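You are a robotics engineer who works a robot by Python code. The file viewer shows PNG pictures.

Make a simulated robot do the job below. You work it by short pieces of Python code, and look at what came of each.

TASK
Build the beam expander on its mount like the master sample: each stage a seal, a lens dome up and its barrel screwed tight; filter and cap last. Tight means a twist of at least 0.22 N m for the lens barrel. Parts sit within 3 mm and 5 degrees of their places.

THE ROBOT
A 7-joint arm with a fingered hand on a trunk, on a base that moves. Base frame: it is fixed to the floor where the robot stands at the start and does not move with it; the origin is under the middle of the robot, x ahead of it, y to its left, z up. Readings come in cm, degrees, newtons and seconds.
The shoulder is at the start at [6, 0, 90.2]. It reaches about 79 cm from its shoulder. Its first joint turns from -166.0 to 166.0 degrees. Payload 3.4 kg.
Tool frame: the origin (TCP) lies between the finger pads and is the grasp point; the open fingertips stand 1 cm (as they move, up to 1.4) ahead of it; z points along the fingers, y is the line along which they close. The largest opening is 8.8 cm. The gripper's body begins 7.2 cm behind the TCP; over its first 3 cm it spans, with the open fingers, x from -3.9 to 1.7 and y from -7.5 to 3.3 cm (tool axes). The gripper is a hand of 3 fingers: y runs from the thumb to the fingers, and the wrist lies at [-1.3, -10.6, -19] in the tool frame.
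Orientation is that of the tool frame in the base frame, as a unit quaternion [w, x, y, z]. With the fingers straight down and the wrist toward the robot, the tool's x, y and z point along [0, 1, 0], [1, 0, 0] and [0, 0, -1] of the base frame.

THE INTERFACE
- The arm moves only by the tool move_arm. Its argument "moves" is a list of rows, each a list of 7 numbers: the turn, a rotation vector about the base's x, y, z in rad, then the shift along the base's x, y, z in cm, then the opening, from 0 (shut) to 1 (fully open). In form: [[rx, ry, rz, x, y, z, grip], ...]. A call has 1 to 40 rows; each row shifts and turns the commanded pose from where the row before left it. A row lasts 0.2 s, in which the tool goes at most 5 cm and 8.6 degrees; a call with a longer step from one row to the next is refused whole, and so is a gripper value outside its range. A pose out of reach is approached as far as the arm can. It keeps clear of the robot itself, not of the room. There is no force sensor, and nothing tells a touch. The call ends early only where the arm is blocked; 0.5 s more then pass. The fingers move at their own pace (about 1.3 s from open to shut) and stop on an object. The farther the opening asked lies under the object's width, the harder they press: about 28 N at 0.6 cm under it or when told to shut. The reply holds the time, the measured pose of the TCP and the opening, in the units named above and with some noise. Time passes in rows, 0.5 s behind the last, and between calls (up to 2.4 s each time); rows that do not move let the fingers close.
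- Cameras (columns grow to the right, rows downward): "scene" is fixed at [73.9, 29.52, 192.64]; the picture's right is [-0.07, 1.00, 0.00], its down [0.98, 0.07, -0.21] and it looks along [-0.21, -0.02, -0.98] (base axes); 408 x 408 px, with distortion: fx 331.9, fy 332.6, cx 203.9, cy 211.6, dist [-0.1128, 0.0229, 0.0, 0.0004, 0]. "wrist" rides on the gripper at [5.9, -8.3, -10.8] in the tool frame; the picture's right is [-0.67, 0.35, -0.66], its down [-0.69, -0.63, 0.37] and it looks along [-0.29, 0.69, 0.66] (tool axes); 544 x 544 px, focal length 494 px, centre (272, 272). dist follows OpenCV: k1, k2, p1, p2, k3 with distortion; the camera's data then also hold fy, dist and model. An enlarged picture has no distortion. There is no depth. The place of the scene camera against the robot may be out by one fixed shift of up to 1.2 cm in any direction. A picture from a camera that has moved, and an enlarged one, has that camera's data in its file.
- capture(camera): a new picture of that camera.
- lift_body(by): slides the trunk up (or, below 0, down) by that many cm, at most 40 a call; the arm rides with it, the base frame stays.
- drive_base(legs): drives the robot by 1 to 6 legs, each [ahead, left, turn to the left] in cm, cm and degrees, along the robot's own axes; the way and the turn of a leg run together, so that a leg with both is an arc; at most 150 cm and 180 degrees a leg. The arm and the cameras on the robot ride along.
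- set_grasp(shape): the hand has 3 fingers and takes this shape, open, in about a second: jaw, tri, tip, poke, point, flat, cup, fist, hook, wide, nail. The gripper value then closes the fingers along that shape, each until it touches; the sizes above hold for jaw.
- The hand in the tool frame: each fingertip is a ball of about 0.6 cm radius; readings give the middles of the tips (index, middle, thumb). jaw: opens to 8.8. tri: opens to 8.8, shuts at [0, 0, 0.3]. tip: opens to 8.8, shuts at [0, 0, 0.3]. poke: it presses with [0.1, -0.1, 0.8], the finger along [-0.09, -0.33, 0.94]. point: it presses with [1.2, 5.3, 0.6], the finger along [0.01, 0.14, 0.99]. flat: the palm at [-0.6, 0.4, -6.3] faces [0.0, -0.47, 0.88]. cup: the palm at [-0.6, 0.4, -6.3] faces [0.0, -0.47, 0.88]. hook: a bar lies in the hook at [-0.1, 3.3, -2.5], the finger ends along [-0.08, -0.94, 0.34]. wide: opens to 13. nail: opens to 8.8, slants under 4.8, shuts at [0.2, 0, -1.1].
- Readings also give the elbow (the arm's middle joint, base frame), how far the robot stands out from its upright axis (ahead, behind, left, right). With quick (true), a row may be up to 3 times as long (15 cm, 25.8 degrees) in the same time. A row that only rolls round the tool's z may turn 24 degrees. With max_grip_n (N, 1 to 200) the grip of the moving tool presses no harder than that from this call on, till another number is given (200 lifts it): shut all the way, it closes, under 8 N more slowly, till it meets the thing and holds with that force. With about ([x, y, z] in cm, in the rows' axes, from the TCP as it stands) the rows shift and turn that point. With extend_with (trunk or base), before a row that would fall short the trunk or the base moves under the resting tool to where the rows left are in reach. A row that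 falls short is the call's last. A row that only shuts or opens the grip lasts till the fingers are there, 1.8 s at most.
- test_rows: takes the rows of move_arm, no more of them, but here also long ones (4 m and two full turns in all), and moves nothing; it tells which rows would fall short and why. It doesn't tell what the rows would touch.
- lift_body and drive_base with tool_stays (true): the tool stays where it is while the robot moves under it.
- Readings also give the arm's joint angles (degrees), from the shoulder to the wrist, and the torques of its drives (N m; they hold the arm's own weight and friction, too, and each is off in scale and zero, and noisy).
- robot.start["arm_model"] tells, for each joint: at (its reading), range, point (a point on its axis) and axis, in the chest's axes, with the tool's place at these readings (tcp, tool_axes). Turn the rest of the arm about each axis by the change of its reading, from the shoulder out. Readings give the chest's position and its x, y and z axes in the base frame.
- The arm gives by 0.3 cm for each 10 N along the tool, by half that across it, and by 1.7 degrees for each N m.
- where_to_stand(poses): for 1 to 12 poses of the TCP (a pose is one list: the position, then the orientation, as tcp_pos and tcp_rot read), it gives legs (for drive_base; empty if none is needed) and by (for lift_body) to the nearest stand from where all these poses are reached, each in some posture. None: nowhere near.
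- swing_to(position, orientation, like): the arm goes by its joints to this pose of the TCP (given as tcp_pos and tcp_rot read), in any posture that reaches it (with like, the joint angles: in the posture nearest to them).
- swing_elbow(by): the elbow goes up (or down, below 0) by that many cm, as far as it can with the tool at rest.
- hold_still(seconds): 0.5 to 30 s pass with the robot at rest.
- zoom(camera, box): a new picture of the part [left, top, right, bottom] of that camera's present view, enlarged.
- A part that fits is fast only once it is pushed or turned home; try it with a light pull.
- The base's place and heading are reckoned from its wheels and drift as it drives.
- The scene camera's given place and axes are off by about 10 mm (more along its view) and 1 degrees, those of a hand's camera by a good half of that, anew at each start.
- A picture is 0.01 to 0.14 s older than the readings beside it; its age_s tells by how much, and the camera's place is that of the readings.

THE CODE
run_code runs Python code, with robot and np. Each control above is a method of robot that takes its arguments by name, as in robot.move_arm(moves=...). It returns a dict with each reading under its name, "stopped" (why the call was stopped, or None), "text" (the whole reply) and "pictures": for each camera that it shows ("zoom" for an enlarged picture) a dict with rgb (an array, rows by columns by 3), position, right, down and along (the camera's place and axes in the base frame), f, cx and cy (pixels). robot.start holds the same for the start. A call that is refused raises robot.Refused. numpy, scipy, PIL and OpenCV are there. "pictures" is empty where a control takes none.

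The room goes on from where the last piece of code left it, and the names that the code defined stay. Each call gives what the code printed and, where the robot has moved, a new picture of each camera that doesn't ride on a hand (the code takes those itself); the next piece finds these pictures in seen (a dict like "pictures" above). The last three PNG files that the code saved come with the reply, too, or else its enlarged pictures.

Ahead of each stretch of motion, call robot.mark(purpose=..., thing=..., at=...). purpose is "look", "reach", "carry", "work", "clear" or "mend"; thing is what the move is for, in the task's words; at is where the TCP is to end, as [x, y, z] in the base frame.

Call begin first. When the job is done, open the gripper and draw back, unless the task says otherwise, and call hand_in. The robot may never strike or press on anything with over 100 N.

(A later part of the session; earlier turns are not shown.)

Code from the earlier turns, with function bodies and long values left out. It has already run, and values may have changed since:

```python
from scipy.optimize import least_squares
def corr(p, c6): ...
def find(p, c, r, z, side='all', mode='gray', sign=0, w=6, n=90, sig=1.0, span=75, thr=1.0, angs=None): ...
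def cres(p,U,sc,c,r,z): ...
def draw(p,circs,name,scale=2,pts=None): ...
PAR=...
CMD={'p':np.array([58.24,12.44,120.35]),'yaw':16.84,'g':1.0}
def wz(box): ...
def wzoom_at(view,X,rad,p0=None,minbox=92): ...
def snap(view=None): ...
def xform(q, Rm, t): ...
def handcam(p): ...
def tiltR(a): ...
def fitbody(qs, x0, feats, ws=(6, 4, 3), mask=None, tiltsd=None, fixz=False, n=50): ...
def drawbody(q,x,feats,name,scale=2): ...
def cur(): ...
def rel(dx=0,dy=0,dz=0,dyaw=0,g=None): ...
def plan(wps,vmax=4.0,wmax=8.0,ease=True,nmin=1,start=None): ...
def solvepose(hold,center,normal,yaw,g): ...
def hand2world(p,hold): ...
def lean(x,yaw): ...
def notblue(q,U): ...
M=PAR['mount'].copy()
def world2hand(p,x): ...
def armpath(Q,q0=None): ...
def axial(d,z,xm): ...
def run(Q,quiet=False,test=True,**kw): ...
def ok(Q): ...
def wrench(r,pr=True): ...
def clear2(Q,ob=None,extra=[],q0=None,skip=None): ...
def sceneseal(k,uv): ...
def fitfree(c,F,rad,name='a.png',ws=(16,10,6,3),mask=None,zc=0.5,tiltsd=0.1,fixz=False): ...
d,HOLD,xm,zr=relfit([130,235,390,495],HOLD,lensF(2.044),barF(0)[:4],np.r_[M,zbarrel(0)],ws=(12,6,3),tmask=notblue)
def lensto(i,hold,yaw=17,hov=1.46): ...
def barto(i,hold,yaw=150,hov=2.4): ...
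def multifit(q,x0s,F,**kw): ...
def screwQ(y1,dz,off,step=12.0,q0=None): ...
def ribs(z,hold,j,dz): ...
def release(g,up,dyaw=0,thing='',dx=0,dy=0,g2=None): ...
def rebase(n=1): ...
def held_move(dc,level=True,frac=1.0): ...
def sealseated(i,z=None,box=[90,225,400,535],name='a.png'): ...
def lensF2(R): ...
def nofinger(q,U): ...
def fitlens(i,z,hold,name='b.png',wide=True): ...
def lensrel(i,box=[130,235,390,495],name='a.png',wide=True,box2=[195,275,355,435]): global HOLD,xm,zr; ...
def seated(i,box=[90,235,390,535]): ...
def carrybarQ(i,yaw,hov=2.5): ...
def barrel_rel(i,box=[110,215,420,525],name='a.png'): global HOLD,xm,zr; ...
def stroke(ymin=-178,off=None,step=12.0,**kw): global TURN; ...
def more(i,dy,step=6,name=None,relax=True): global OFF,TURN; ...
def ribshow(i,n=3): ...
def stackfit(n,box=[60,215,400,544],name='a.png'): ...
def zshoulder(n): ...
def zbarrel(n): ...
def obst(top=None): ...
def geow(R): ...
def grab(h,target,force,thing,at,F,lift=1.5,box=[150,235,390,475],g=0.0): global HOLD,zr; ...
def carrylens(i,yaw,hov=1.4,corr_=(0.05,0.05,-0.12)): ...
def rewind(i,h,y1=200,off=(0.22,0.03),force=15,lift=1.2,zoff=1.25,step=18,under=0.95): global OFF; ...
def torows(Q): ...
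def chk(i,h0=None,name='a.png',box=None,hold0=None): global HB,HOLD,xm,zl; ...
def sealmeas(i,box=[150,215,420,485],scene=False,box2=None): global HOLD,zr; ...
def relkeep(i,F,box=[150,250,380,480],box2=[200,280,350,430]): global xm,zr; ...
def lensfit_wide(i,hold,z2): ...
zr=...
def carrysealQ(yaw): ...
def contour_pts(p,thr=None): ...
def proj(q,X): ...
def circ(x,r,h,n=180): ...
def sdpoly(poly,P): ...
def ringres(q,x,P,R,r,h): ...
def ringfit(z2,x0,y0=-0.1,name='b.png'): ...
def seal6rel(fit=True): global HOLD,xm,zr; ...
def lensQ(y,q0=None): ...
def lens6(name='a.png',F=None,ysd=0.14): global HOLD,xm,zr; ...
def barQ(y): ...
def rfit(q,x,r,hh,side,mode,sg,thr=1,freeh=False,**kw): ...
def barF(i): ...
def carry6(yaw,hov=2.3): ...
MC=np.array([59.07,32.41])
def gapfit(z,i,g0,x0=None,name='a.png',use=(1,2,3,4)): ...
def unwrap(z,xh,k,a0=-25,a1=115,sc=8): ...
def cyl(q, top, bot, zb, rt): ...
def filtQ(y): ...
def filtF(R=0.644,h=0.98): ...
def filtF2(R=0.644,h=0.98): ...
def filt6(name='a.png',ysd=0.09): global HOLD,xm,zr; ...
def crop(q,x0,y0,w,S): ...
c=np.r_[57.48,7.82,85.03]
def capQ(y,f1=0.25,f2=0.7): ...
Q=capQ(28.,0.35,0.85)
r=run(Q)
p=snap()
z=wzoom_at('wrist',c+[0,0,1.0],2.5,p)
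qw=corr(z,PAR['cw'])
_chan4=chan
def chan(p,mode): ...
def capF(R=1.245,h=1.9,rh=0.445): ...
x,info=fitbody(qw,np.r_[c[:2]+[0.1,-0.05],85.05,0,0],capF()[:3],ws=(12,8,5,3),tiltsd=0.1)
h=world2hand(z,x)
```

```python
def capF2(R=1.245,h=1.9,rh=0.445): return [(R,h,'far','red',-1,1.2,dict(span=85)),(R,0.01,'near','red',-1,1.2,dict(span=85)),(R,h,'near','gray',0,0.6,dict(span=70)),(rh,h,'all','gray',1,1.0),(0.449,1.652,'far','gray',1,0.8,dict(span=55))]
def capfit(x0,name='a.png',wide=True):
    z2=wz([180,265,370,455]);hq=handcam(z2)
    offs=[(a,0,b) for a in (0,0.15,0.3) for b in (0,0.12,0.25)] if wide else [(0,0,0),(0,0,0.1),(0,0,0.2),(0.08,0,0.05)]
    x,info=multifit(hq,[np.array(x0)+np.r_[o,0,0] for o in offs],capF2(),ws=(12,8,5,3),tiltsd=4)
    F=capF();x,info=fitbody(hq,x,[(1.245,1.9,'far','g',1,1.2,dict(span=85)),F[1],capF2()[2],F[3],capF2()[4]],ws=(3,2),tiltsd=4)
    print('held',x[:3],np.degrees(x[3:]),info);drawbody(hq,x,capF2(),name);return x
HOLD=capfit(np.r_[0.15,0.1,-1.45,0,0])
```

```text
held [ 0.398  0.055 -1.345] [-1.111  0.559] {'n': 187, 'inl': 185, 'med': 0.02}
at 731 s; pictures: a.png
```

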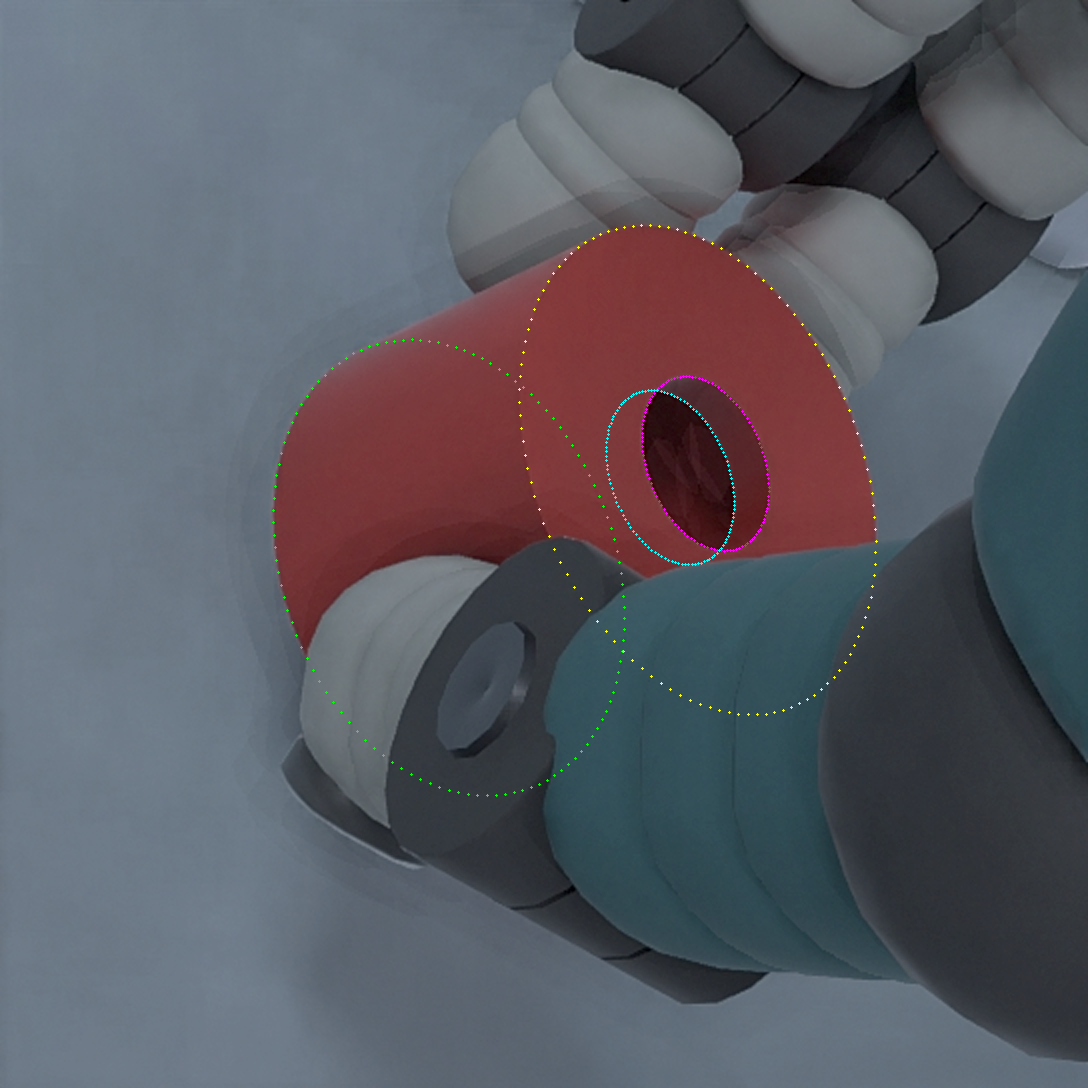

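```python
def carrycapQ(yaw):
    q0=cur();g=q0[4];y0=q0[3]
    q=solvepose(HOLD,np.r_[MC+[0.05,0.05],zshoulder(6)+2.15],np.array([0,0,1.]),yaw,g)
    W=[np.r_[56.6,9.5,q0[2]+5.5,y0+(yaw-y0)*0.15,g,0,0],np.r_[55.8,17,102.0,y0+(yaw-y0)*0.55,g,0,0],np.r_[57.2,26.0,q[2]+1.2,yaw,g,q[5:]*0.5],np.r_[q[0]-0.1,q[1]-0.4,q[2]+0.6,q[3:]],q]
    return plan(W,vmax=3.6)
for y in (0,28,45,60,75):
    Q=carrycapQ(y);ap=np.array([a[0] for a in armpath(Q)])
    print(y,'min q6 %.0f'%np.abs(ap[:,5]).min(),'maxstep %.0f'%np.abs(np.diff(ap,axis=0)).max(),clear2(Q,skip=(0,len(Q)-4)),ok(Q))
print(np.round(Q,1))
```

```text
0 min q6 24 maxstep 23 ('n', 11, 'sample', (3.0, 0, [0, 3.5, -4]), 'stack', (8.2, 7, [0, np.float64(1.3218563739679596), 0.0]), 'forearm', (16.9, 0), 'ikerr', 0.0, array([ 41., -13.,  44., 130., -12.,  24.,  30.])) True
28 min q6 24 maxstep 13 ('n', 11, 'sample', (3.0, 0, [0, 3.5, -4]), 'stack', (7.7, 7, [0, 3.5, -4]), 'forearm', (16.9, 0), 'ikerr', 0.0, array([  4.,  -9.,  -1., 130.,  24.,  24., -35.])) True
45 min q6 34 maxstep 9 ('n', 11, 'sample', (3.0, 0, [0, 3.5, -4]), 'stack', (7.2, 7, [0, 3.5, -4]), 'forearm', (16.9, 0), 'ikerr', 0.0, array([ -3.,  -5., -13., 126.,  40.,  34., -67.])) True
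60 min q6 46 maxstep 9 ('n', 11, 'sample', (3.0, 0, [0, 3.5, -4]), 'stack', (6.9, 7, [0, 3.5, -4]), 'forearm', (16.9, 0), 'ikerr', 0.0, array([ -3.,  -0., -17., 121.,  45.,  46., -86.])) True
75 min q6 46 maxstep 10 ('n', 11, 'sample', (3.0, 0, [0, 3.5, -4]), 'stack', (6.8, 7, [0, 3.5, -4]), 'forearm', (16.9, 0), 'ikerr', 0.0, array([ -1.,   5., -18., 114.,  46.,  58., -99.])) True
[[ 57.4   8.1  88.4  28.    0.2   0.    0. ]
 [ 57.1   8.4  90.3  30.1   0.2   0.    0. ]
 [ 56.6   9.4  93.6  34.5   0.2   0.    0. ]
 [ 56.3  11.1  96.6  39.9   0.2   0.    0. ]
 [ 56.   13.4  99.2  45.5   0.2   0.    0. ]
 [ 55.8  16.1 101.4  51.7   0.2   0.    0. ]
 [ 55.9  18.9 103.2  59.2   0.2   0.   -0. ]
 [ 56.3  21.4 104.5  67.    0.2   0.2  -0.1]
 [ 56.9  24.5 105.6  74.    0.2   0.4  -0.3]
 [ 57.6  27.9 105.7  75.    0.2   0.6  -0.6]
 [ 58.4  31.3 105.3  75.    0.2   0.9  -0.8]
 [ 58.7  32.5 104.5  75.    0.2   0.9  -0.8]]
at 731 s; pictures: scene
```

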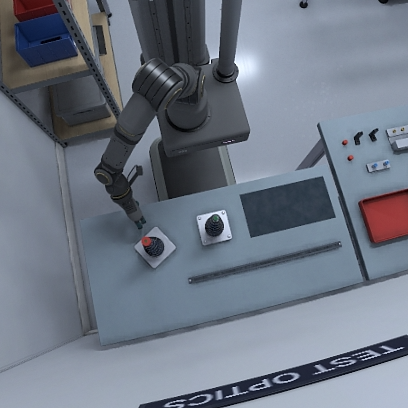

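```python
Q=carrycapQ(50.);r=run(Q);print(r['elbow'])
def caprel(wide=False):
    global HOLD,zr,xm
    HOLD=capfit(HOLD,wide=wide)
    snap();zr=wz([140,255,380,495]);qw=corr(zr,PAR['cw'])
    xm,i1=multifit(qw,[np.r_[M+[dx,dy],zbarrel(5)+dz,0,0] for dz in(0,-0.12,0.12,-0.24) for dx,dy in ((0,0),(0,0.15))],barF(5)[:4],ws=(12,6,3),tiltsd=0.1,mask=notblue)
    xr=hand2world(zr,HOLD);d=xr[:3]-xm[:3]-[0,0,1.773];print('target',xm[:3],i1,'rel',d,'lean',lean(xr,CMD['yaw']));axial(d,zr,xm)
    draw(qw,[(xm[:2],f[0],xm[2]+f[1]) for f in barF(5)[:4]]+[(xm[:2],1.245,xm[2]+1.773)],'b.png');return d
d=caprel()
```

```text
t 734.6 stop None tcp [58.71, 32.5, 104.52] err [-0.04 -0.16  0.01] yaw 49.8 (50.0) tilt [0.63 0.38] w 1.9 tips [[0.53, 1.29, 0.38], [-0.88, 1.6, 0.33], [0.08, -1.46, 0.16]]
   q [-4.0, -3.8, -15.7, 124.3, 41.6, 38.4, -73.5] tau [0.26, -4.53, -0.08, -4.51, 0.23, 0.01, -0.01] chest [16.62, 19.33, 109.96]
[24.1, 20.66, 136.32]
held [ 0.445  0.06  -1.336] [-1.017  1.971] {'n': 163, 'inl': 162, 'med': 0.21}
tool by camera [ 58.517  32.481 104.599] cmd err [-0.236 -0.181  0.09 ] yaw 49.79 tilt [0.677 0.355]
target [59.009 32.333 99.185] {'n': 137, 'inl': 136, 'med': 0.24} rel [-0.002 -0.046  2.306] lean [ 0.334 -1.663]
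on axis: height 2.287, side 0.044
at 735 s; pictures: scene, a.png, b.png
```

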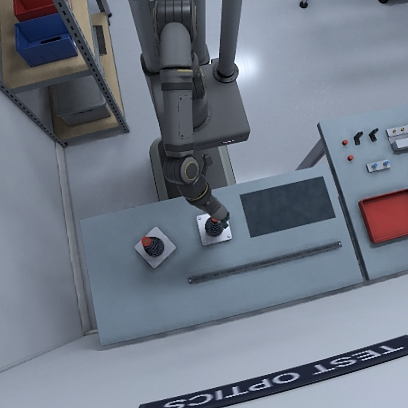

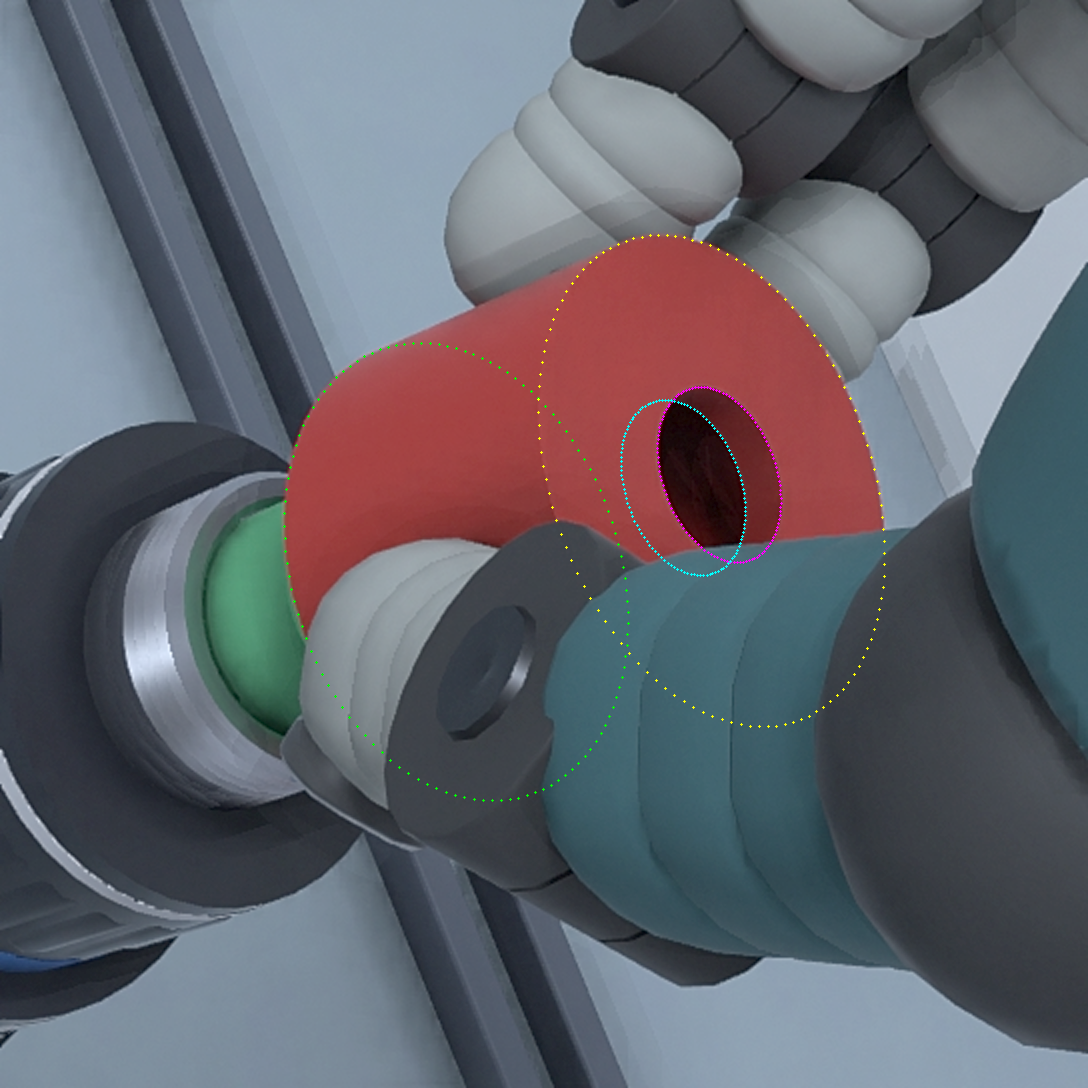

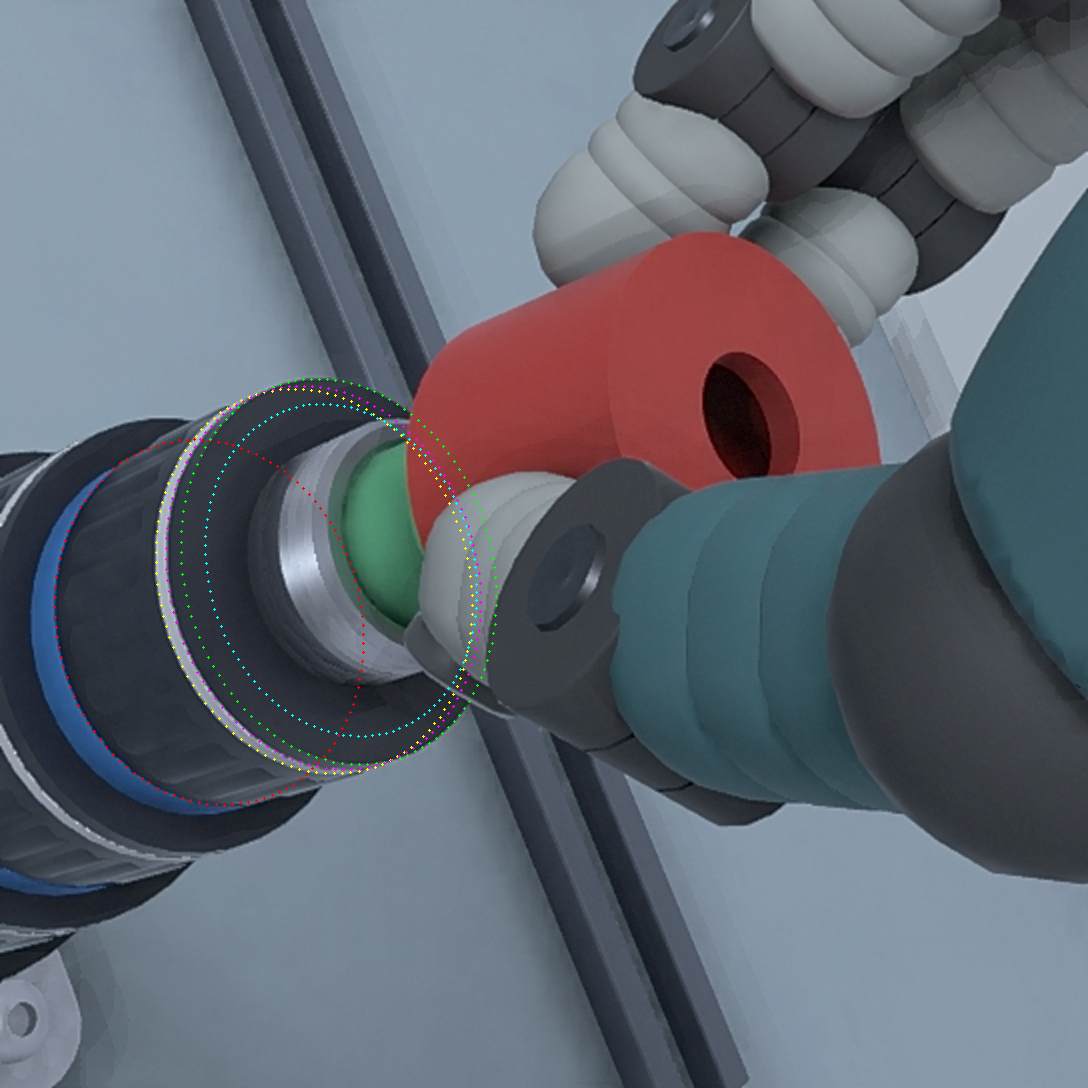

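```python
q=held_move(np.r_[-d[:2]*0.8,1.08-d[2]],frac=0.8);qm=q.copy();qm[2]+=0.7
r=run(plan([qm,q],vmax=0.5));wrench(r)
d=caprel()
```

```text
t 735.8 stop None tcp [58.5, 32.54, 103.26] err [-0.24 -0.18 -0.01] yaw 49.8 (50.0) tilt [ 1.87 -0.56] w 1.91 tips [[0.53, 1.29, 0.38], [-0.99, 1.65, 0.29], [0.04, -1.42, 0.18]]
   q [-4.4, -3.2, -15.5, 126.3, 43.5, 35.2, -76.3] tau [0.12, -4.33, 0.0, -4.21, 0.26, -0.06, -0.06] chest [16.62, 19.33, 109.96]
t 735.8 hand pushes (tool x,y,z) N [-0.2  1.6  1.8] clockwise twist -0.05 +- 0.10
held [ 0.461  0.044 -1.317] [-0.518  1.065] {'n': 159, 'inl': 153, 'med': 0.19}
tool by camera [ 58.499  32.546 103.228] cmd err [-0.237 -0.171 -0.045] yaw 49.76 tilt [ 1.861 -0.541]
target [58.997 32.315 99.1  ] {'n': 120, 'inl': 118, 'med': 0.28} rel [ 0.02  -0.006  1.053] lean [-0.238  0.728]
on axis: height 1.076, side 0.010
at 736 s; pictures: scene, a.png, b.png
```

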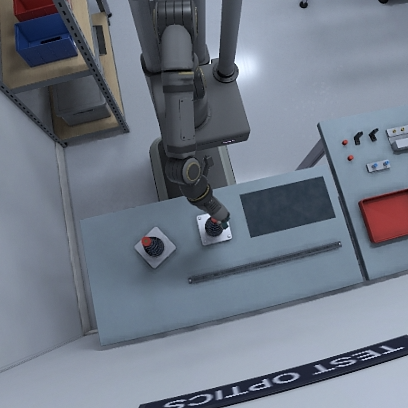

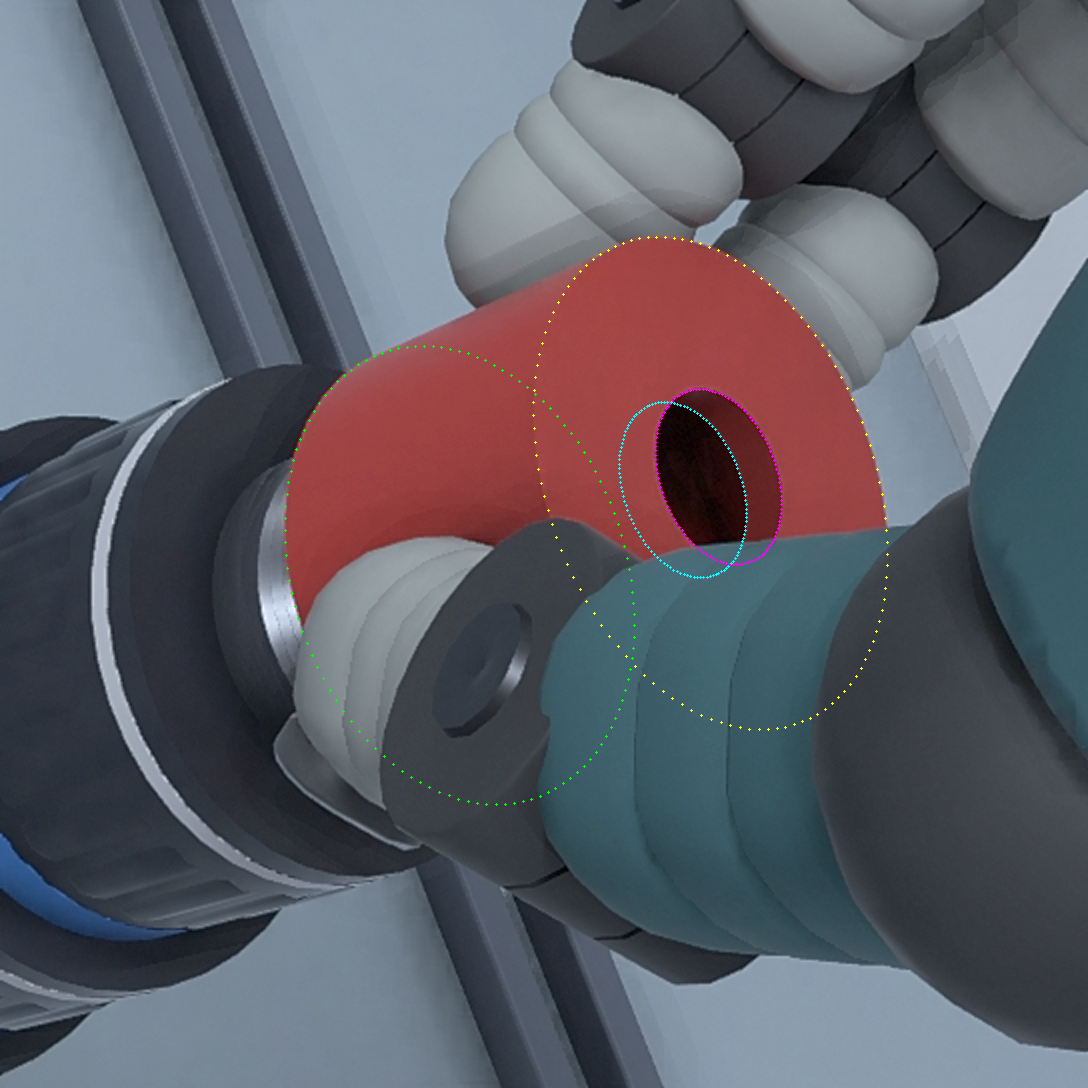

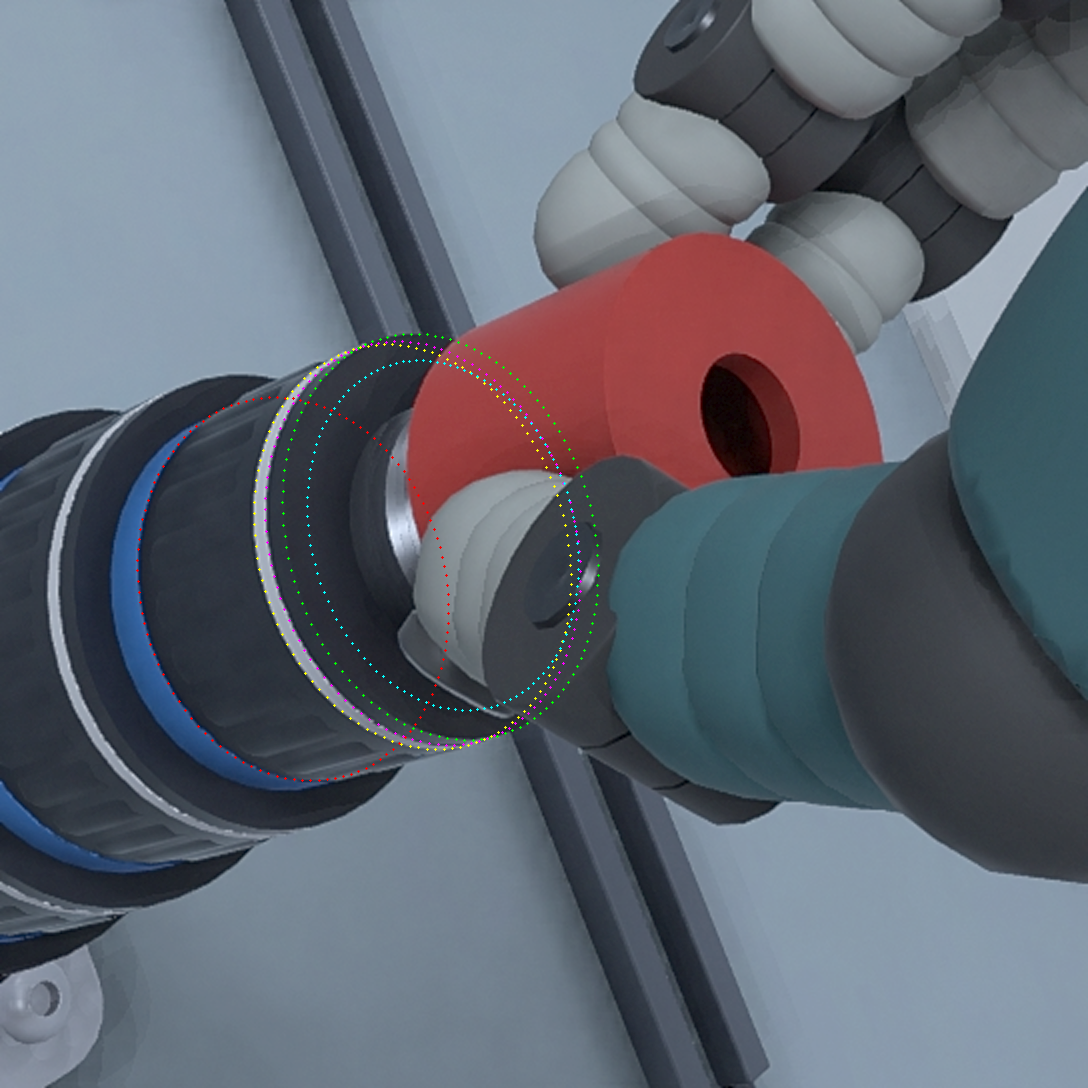

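```python
r=run(plan([rel(-0.01,0,-0.55)],vmax=0.22,ease=False));wrench(r)
d=caprel()
```

```text
t 736.7 stop None tcp [58.62, 32.6, 102.77] err [-0.11 -0.12  0.05] yaw 49.8 (50.0) tilt [ 1.87 -0.56] w 1.8 tips [[0.53, 1.29, 0.38], [-0.99, 1.65, 0.29], [0.04, -1.42, 0.18]]
   q [-4.5, -2.5, -15.7, 126.5, 44.7, 34.6, -77.7] tau [0.37, -4.48, -0.43, -4.33, 0.27, -0.2, -0.08] chest [16.6, 19.33, 109.96]
t 736.7 hand pushes (tool x,y,z) N [-1.1  1.4  1.7] clockwise twist -0.06 +- 0.10
held [ 0.328 -0.077 -1.202] [-1.128  2.821] {'n': 149, 'inl': 143, 'med': 0.21}
tool by camera [ 58.573  32.622 102.548] cmd err [-0.153 -0.095 -0.175] yaw 49.74 tilt [ 1.663 -0.445]
target [58.992 32.4   98.965] {'n': 118, 'inl': 114, 'med': 0.25} rel [-0.089 -0.019  0.615] lean [ 0.419 -1.245]
on axis: height 0.503, side 0.002
at 737 s; pictures: scene, a.png, b.png
```

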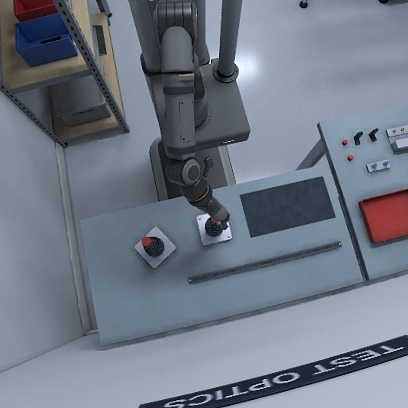

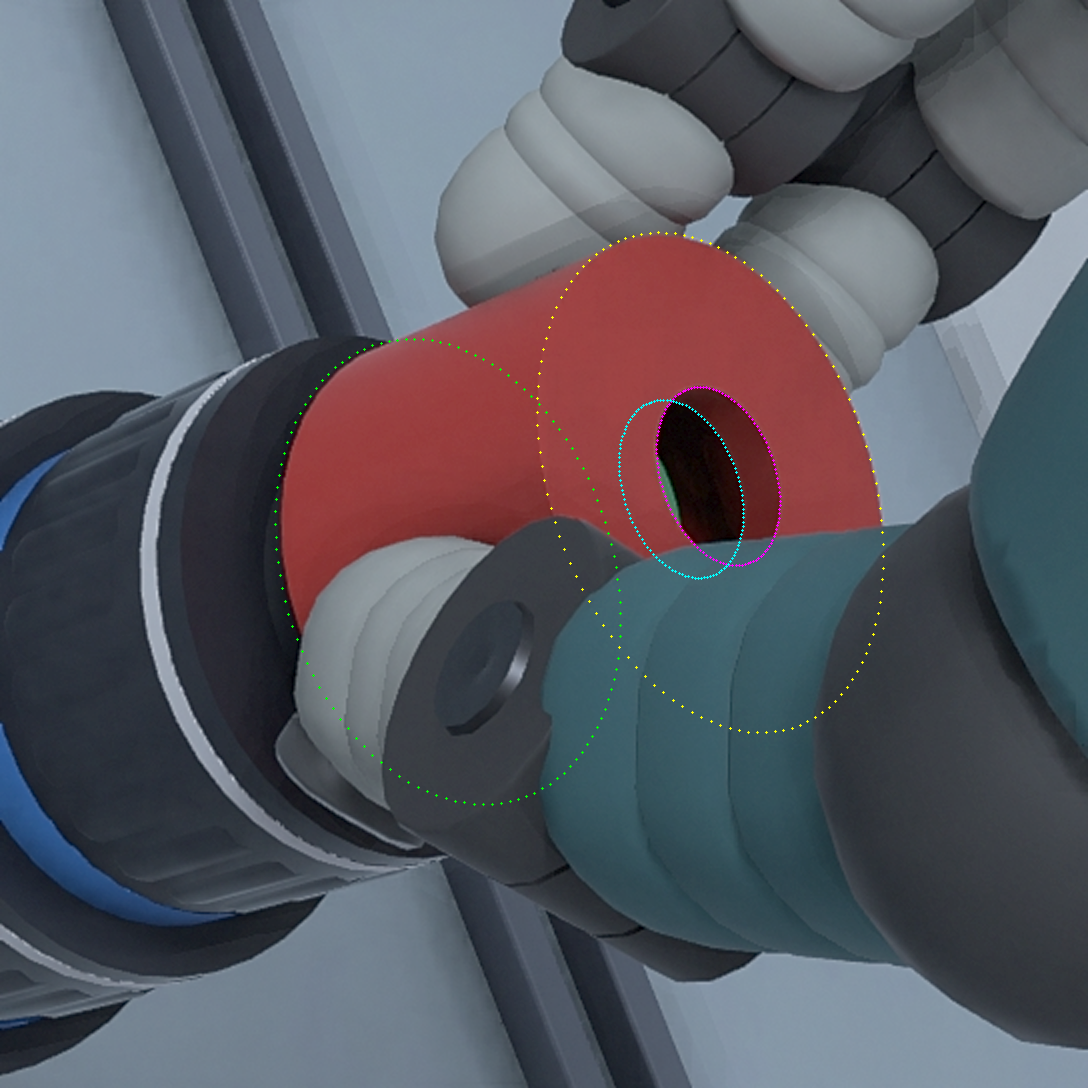

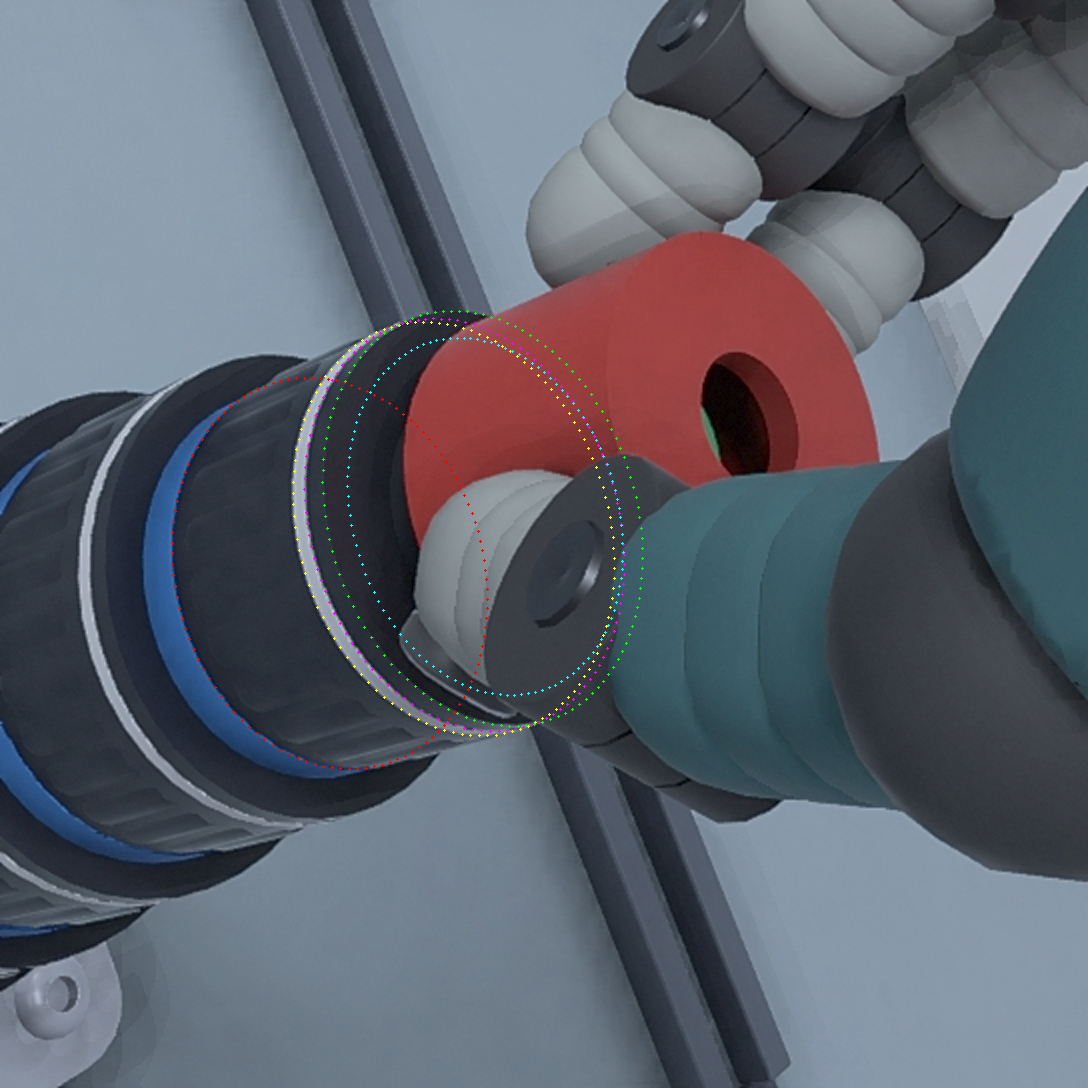

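```python
def capfit(x0,name='a.png',wide=True):
    z2=wz([180,265,370,455]);hq=handcam(z2)
    F=[(1.245,1.9,'far','g',1,1.2,dict(span=85)),(1.245,0.01,'near','r',-1,1.2,dict(span=85)),(0.445,1.9,'all','gray',1,1.0)]
    offs=[(a,0,b) for a in (0,0.1,-0.1) for b in (0,0.12,0.25,0.4)]
    x,info=multifit(hq,[np.array(x0)+np.r_[o,0,0] for o in offs],F,ws=(12,8,5,3),tiltsd=3)
    print('held',x[:3],np.degrees(x[3:]),info);drawbody(hq,x,capF2(),name);return x
HOLD=np.r_[0.44,0.04,-1.32,np.radians([-0.5,1.2])]
r=run(plan([rel(0,0,-0.58)],vmax=0.2,ease=False));wrench(r)
d=caprel()
```

```text
t 737.6 stop None tcp [58.62, 32.54, 102.24] err [-0.11 -0.18  0.1 ] yaw 49.7 (50.0) tilt [ 1.87 -0.56] w 1.77 tips [[0.62, 1.29, 0.35], [-0.99, 1.65, 0.29], [-0.02, -1.4, 0.16]]
   q [-4.5, -2.0, -15.8, 127.1, 46.2, 33.9, -79.3] tau [0.12, -3.93, -0.08, -3.7, 0.22, -0.15, -0.05] chest [16.61, 19.33, 109.96]
t 737.6 hand pushes (tool x,y,z) N [-0.5  2.1  3.6] clockwise twist -0.01 +- 0.10
held [ 0.432  0.033 -1.273] [-1.52  2.11] {'n': 101, 'inl': 99, 'med': 0.23}
tool by camera [ 58.546  32.531 102.2  ] cmd err [-0.18  -0.186  0.057] yaw 49.63 tilt [ 1.811 -0.553]
target [58.86  32.278 99.341] {'n': 107, 'inl': 88, 'med': 0.44} rel [ 0.171  0.025 -0.175] lean [ 0.797 -0.357]
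on axis: height 0.026, side 0.014
at 738 s; pictures: scene, a.png, b.png
```

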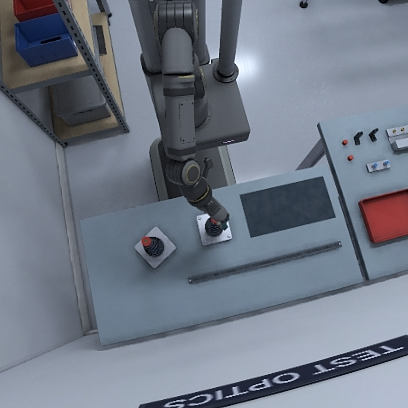

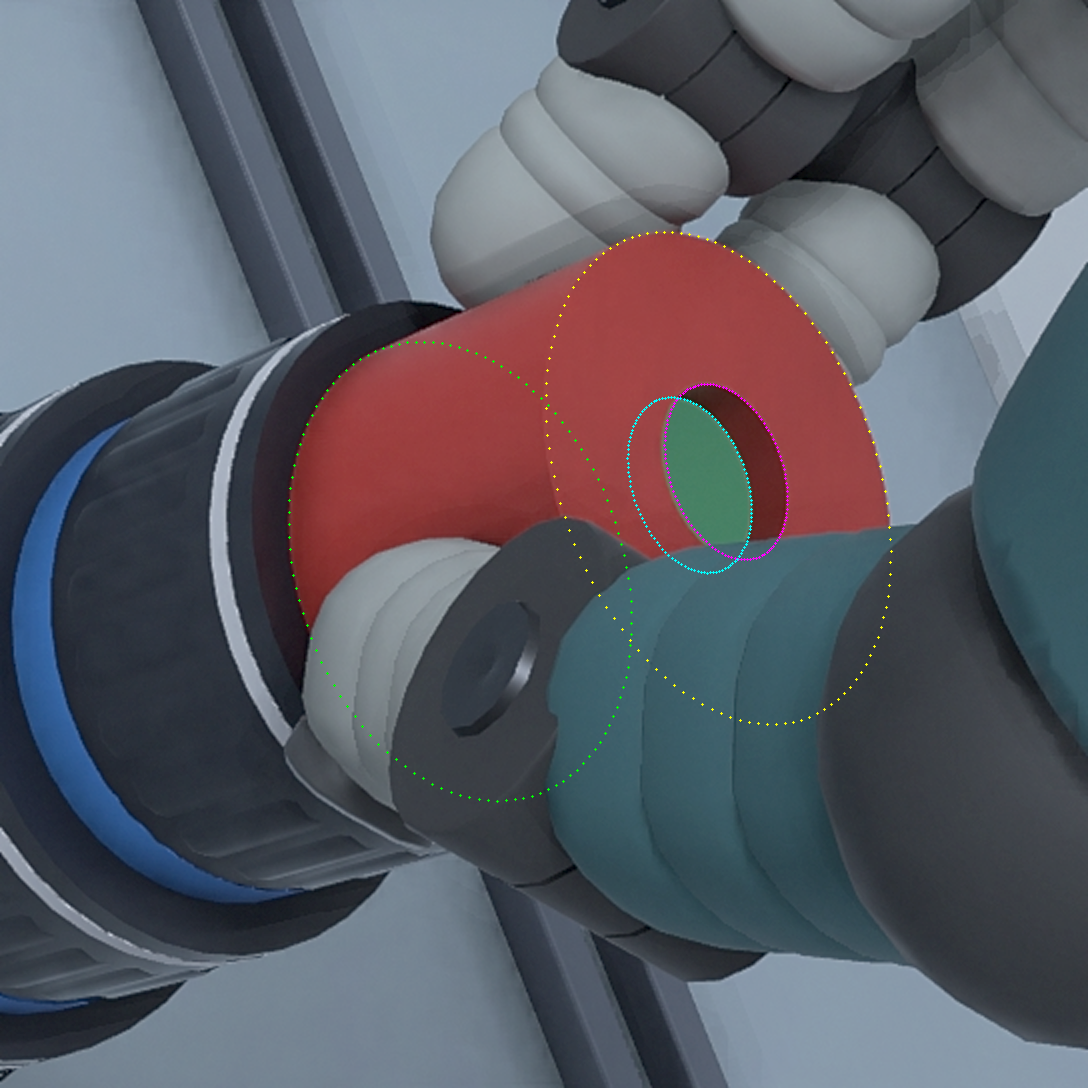

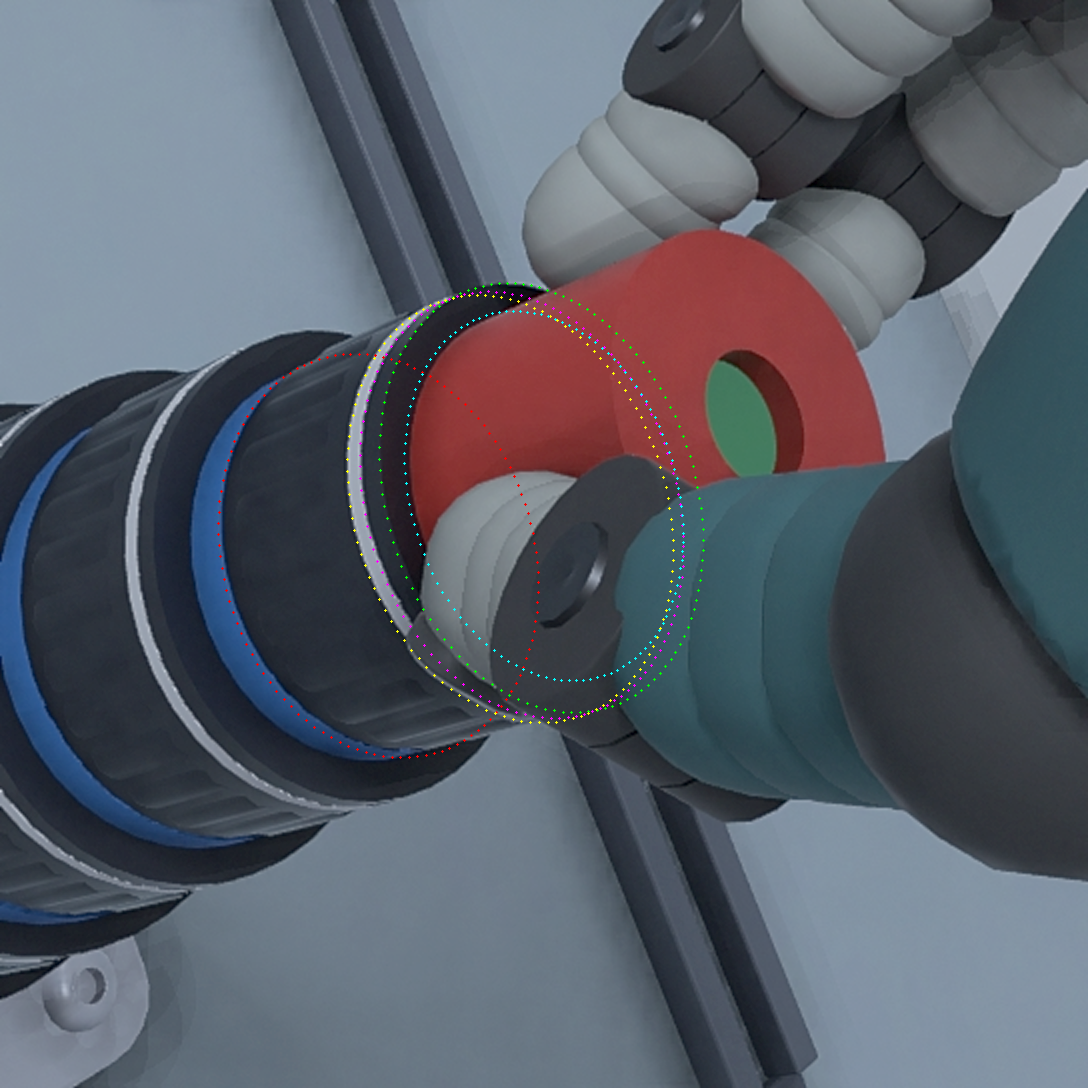

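```python
def capgap(z,x0,name='b.png'):
    hq=handcam(z);x=np.array(x0,float);g=0.0
    Fa=[(1.245,1.9,'far','g',1,1.2,dict(span=85)),(1.245,0.01,'near','r',-1,1.2,dict(span=85)),(0.445,1.9,'all','gray',1,1.0)]
    Fb=[barF(5)[k] for k in (0,2,3)];Fc=barF(4)[:4]
    for w in (8,5,3):
        ql=xform(hq,tiltR(x[3:]),x[:3]);F=[]
        for fs,lo,dz in ((Fa,0,0),(Fb,1,1.773),(Fc,1,1.773*2+0.388)):
            for ft in fs:
                kw=ft[6] if len(ft)>6 else {}
                U,sc=find(ql,(0,0),ft[0],ft[1]-dz-lo*g,ft[2],ft[3],ft[4],w,n=50,thr=ft[5],**kw)
                if len(U):F.append((U,sc,ft[0],ft[1]-dz,lo))
        def f(v):
            ql=xform(hq,tiltR(v[3:5]),v[:3]);o=np.concatenate([cres(ql,U,sc,(0,0),r_,h_-lo*v[5]) for U,sc,r_,h_,lo in F])
            return np.r_[np.sign(o)*np.sqrt(np.log1p((o/0.6)**2))*0.6,v[3:5]/np.radians(3)]
        s=least_squares(f,np.r_[x,g]);x=s.x[:5];g=s.x[5]
    print('cap gap %.3f'%g,x[:3],np.degrees(x[3:]),len(s.fun),(np.abs(s.fun)<0.7).sum())
    if name: drawbody(hq,x,[f_[:2] for f_ in Fa]+[(f_[0],f_[1]-1.773-g) for f_ in Fb],name)
    return g,x
g,xc=capgap(zr,HOLD,None)
robot.mark(purpose='work',thing='cap',at=[float(a) for a in rel(0,0,-0.35)[:3]])
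r=run(plan([rel(0,0,-0.36)],vmax=0.18,ease=False));wrench(r)
snap();zr=wz([140,255,380,495]);g,xc=capgap(zr,xc+[0,0,0.1,0,0])
```

```text
cap gap 0.047 [ 0.437  0.081 -1.298] [-0.353  2.08 ] 417 345
t 738.2 stop None tcp [58.6, 32.65, 102.14] err [-0.13 -0.07  0.36] yaw 49.8 (50.0) tilt [ 1.98 -0.6 ] w 1.78 tips [[0.61, 1.17, 0.19], [-0.99, 1.65, 0.29], [-0.02, -1.4, 0.16]]
   q [-4.5, -1.8, -15.8, 127.2, 46.6, 33.7, -79.8] tau [0.22, -2.06, -0.01, -1.98, -0.05, -0.09, -0.06] chest [16.51, 19.24, 110.17]
t 738.2 hand pushes (tool x,y,z) N [-0.4  2.2  8.6] clockwise twist 0.02 +- 0.10
tool by camera [ 58.543  32.628 102.078] cmd err [-0.183 -0.089  0.294] yaw 49.72 tilt [ 1.977 -0.603]
cap gap 0.049 [ 0.459  0.079 -1.218] [-0.52   2.172] 400 342
at 738 s; pictures: scene, b.png
```

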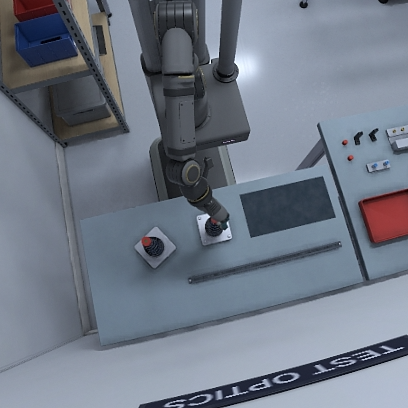

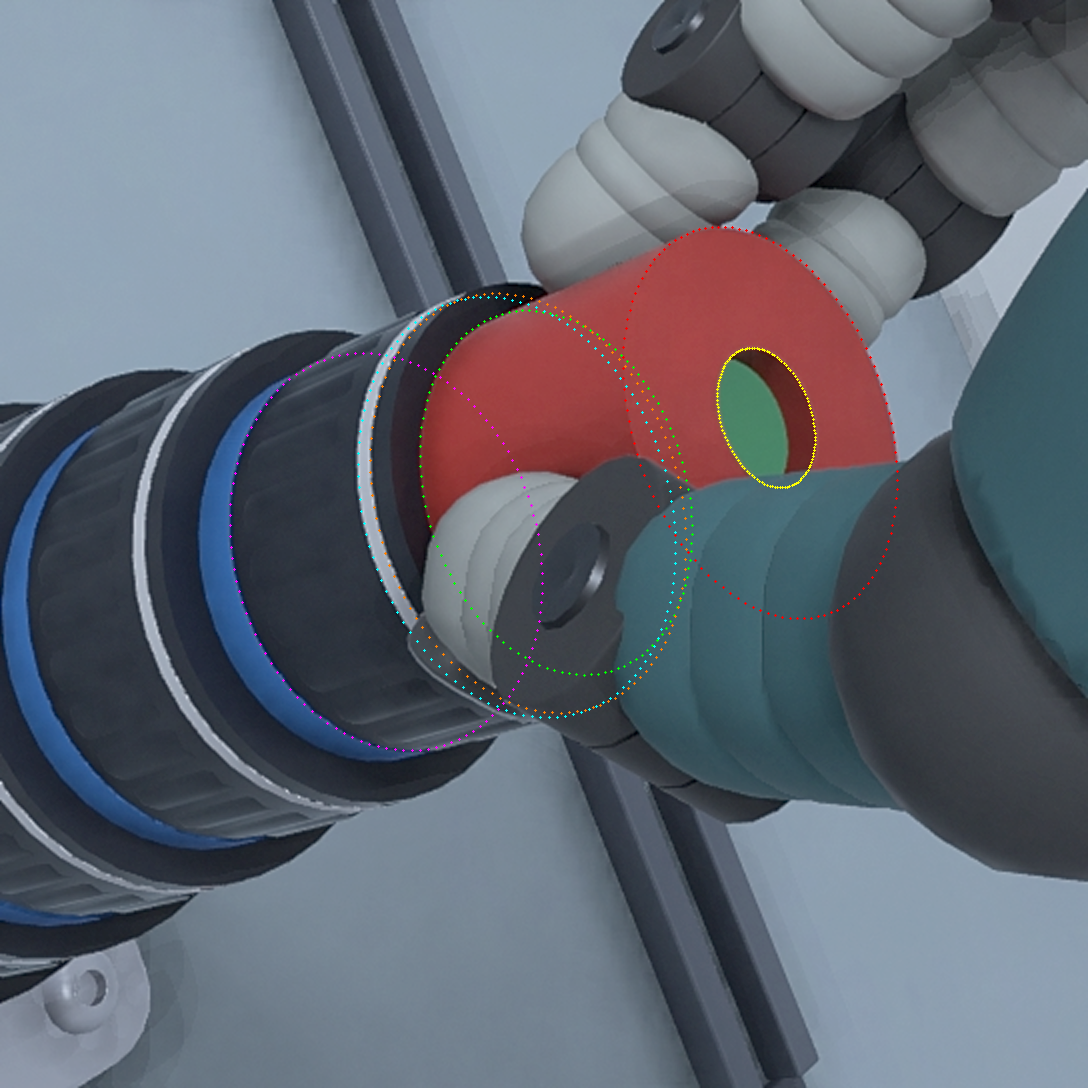

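```python
r=run(plan([rel(0,0,0.62)],vmax=0.32,ease=False));wrench(r)
snap();zr=wz([140,255,380,495])
x1,i1=multifit(handcam(zr),[xc+[0,0,dz,0,0] for dz in (0,-0.1,-0.2)],[(1.245,1.9,'far','g',1,1.2,dict(span=85)),(1.245,0.01,'near','r',-1,1.2,dict(span=85)),(0.445,1.9,'all','gray',1,1.0)],ws=(8,5,3),tiltsd=3)
HOLD=x1;d=caprel()
```

```text
t 739.2 stop None tcp [58.57, 32.58, 102.44] err [-0.16 -0.14  0.04] yaw 49.8 (50.0) tilt [ 1.76 -0.52] w 1.75 tips [[0.61, 1.17, 0.19], [-0.99, 1.65, 0.29], [-0.02, -1.4, 0.16]]
   q [-4.4, -2.2, -15.8, 127.0, 45.7, 34.3, -78.9] tau [0.85, -5.63, -0.56, -5.16, 0.09, -0.23, 0.0] chest [16.56, 19.28, 110.15]
t 739.2 hand pushes (tool x,y,z) N [-0.9 -0.7 -1.8] clockwise twist 0.07 +- 0.10
tool by camera [ 58.446  32.513 102.353] cmd err [-0.28  -0.204 -0.051] yaw 49.81 tilt [ 1.743 -0.448]
held [ 0.431  0.038 -1.294] [-1.307  2.255] {'n': 102, 'inl': 97, 'med': 0.24}
tool by camera [ 58.446  32.513 102.353] cmd err [-0.28  -0.204 -0.051] yaw 49.81 tilt [ 1.743 -0.448]
target [58.906 32.328 99.181] {'n': 116, 'inl': 107, 'med': 0.25} rel [ 0.027 -0.035  0.116] lean [ 0.553 -0.616]
on axis: height 0.138, side 0.041
at 739 s; pictures: scene, a.png, b.png
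```

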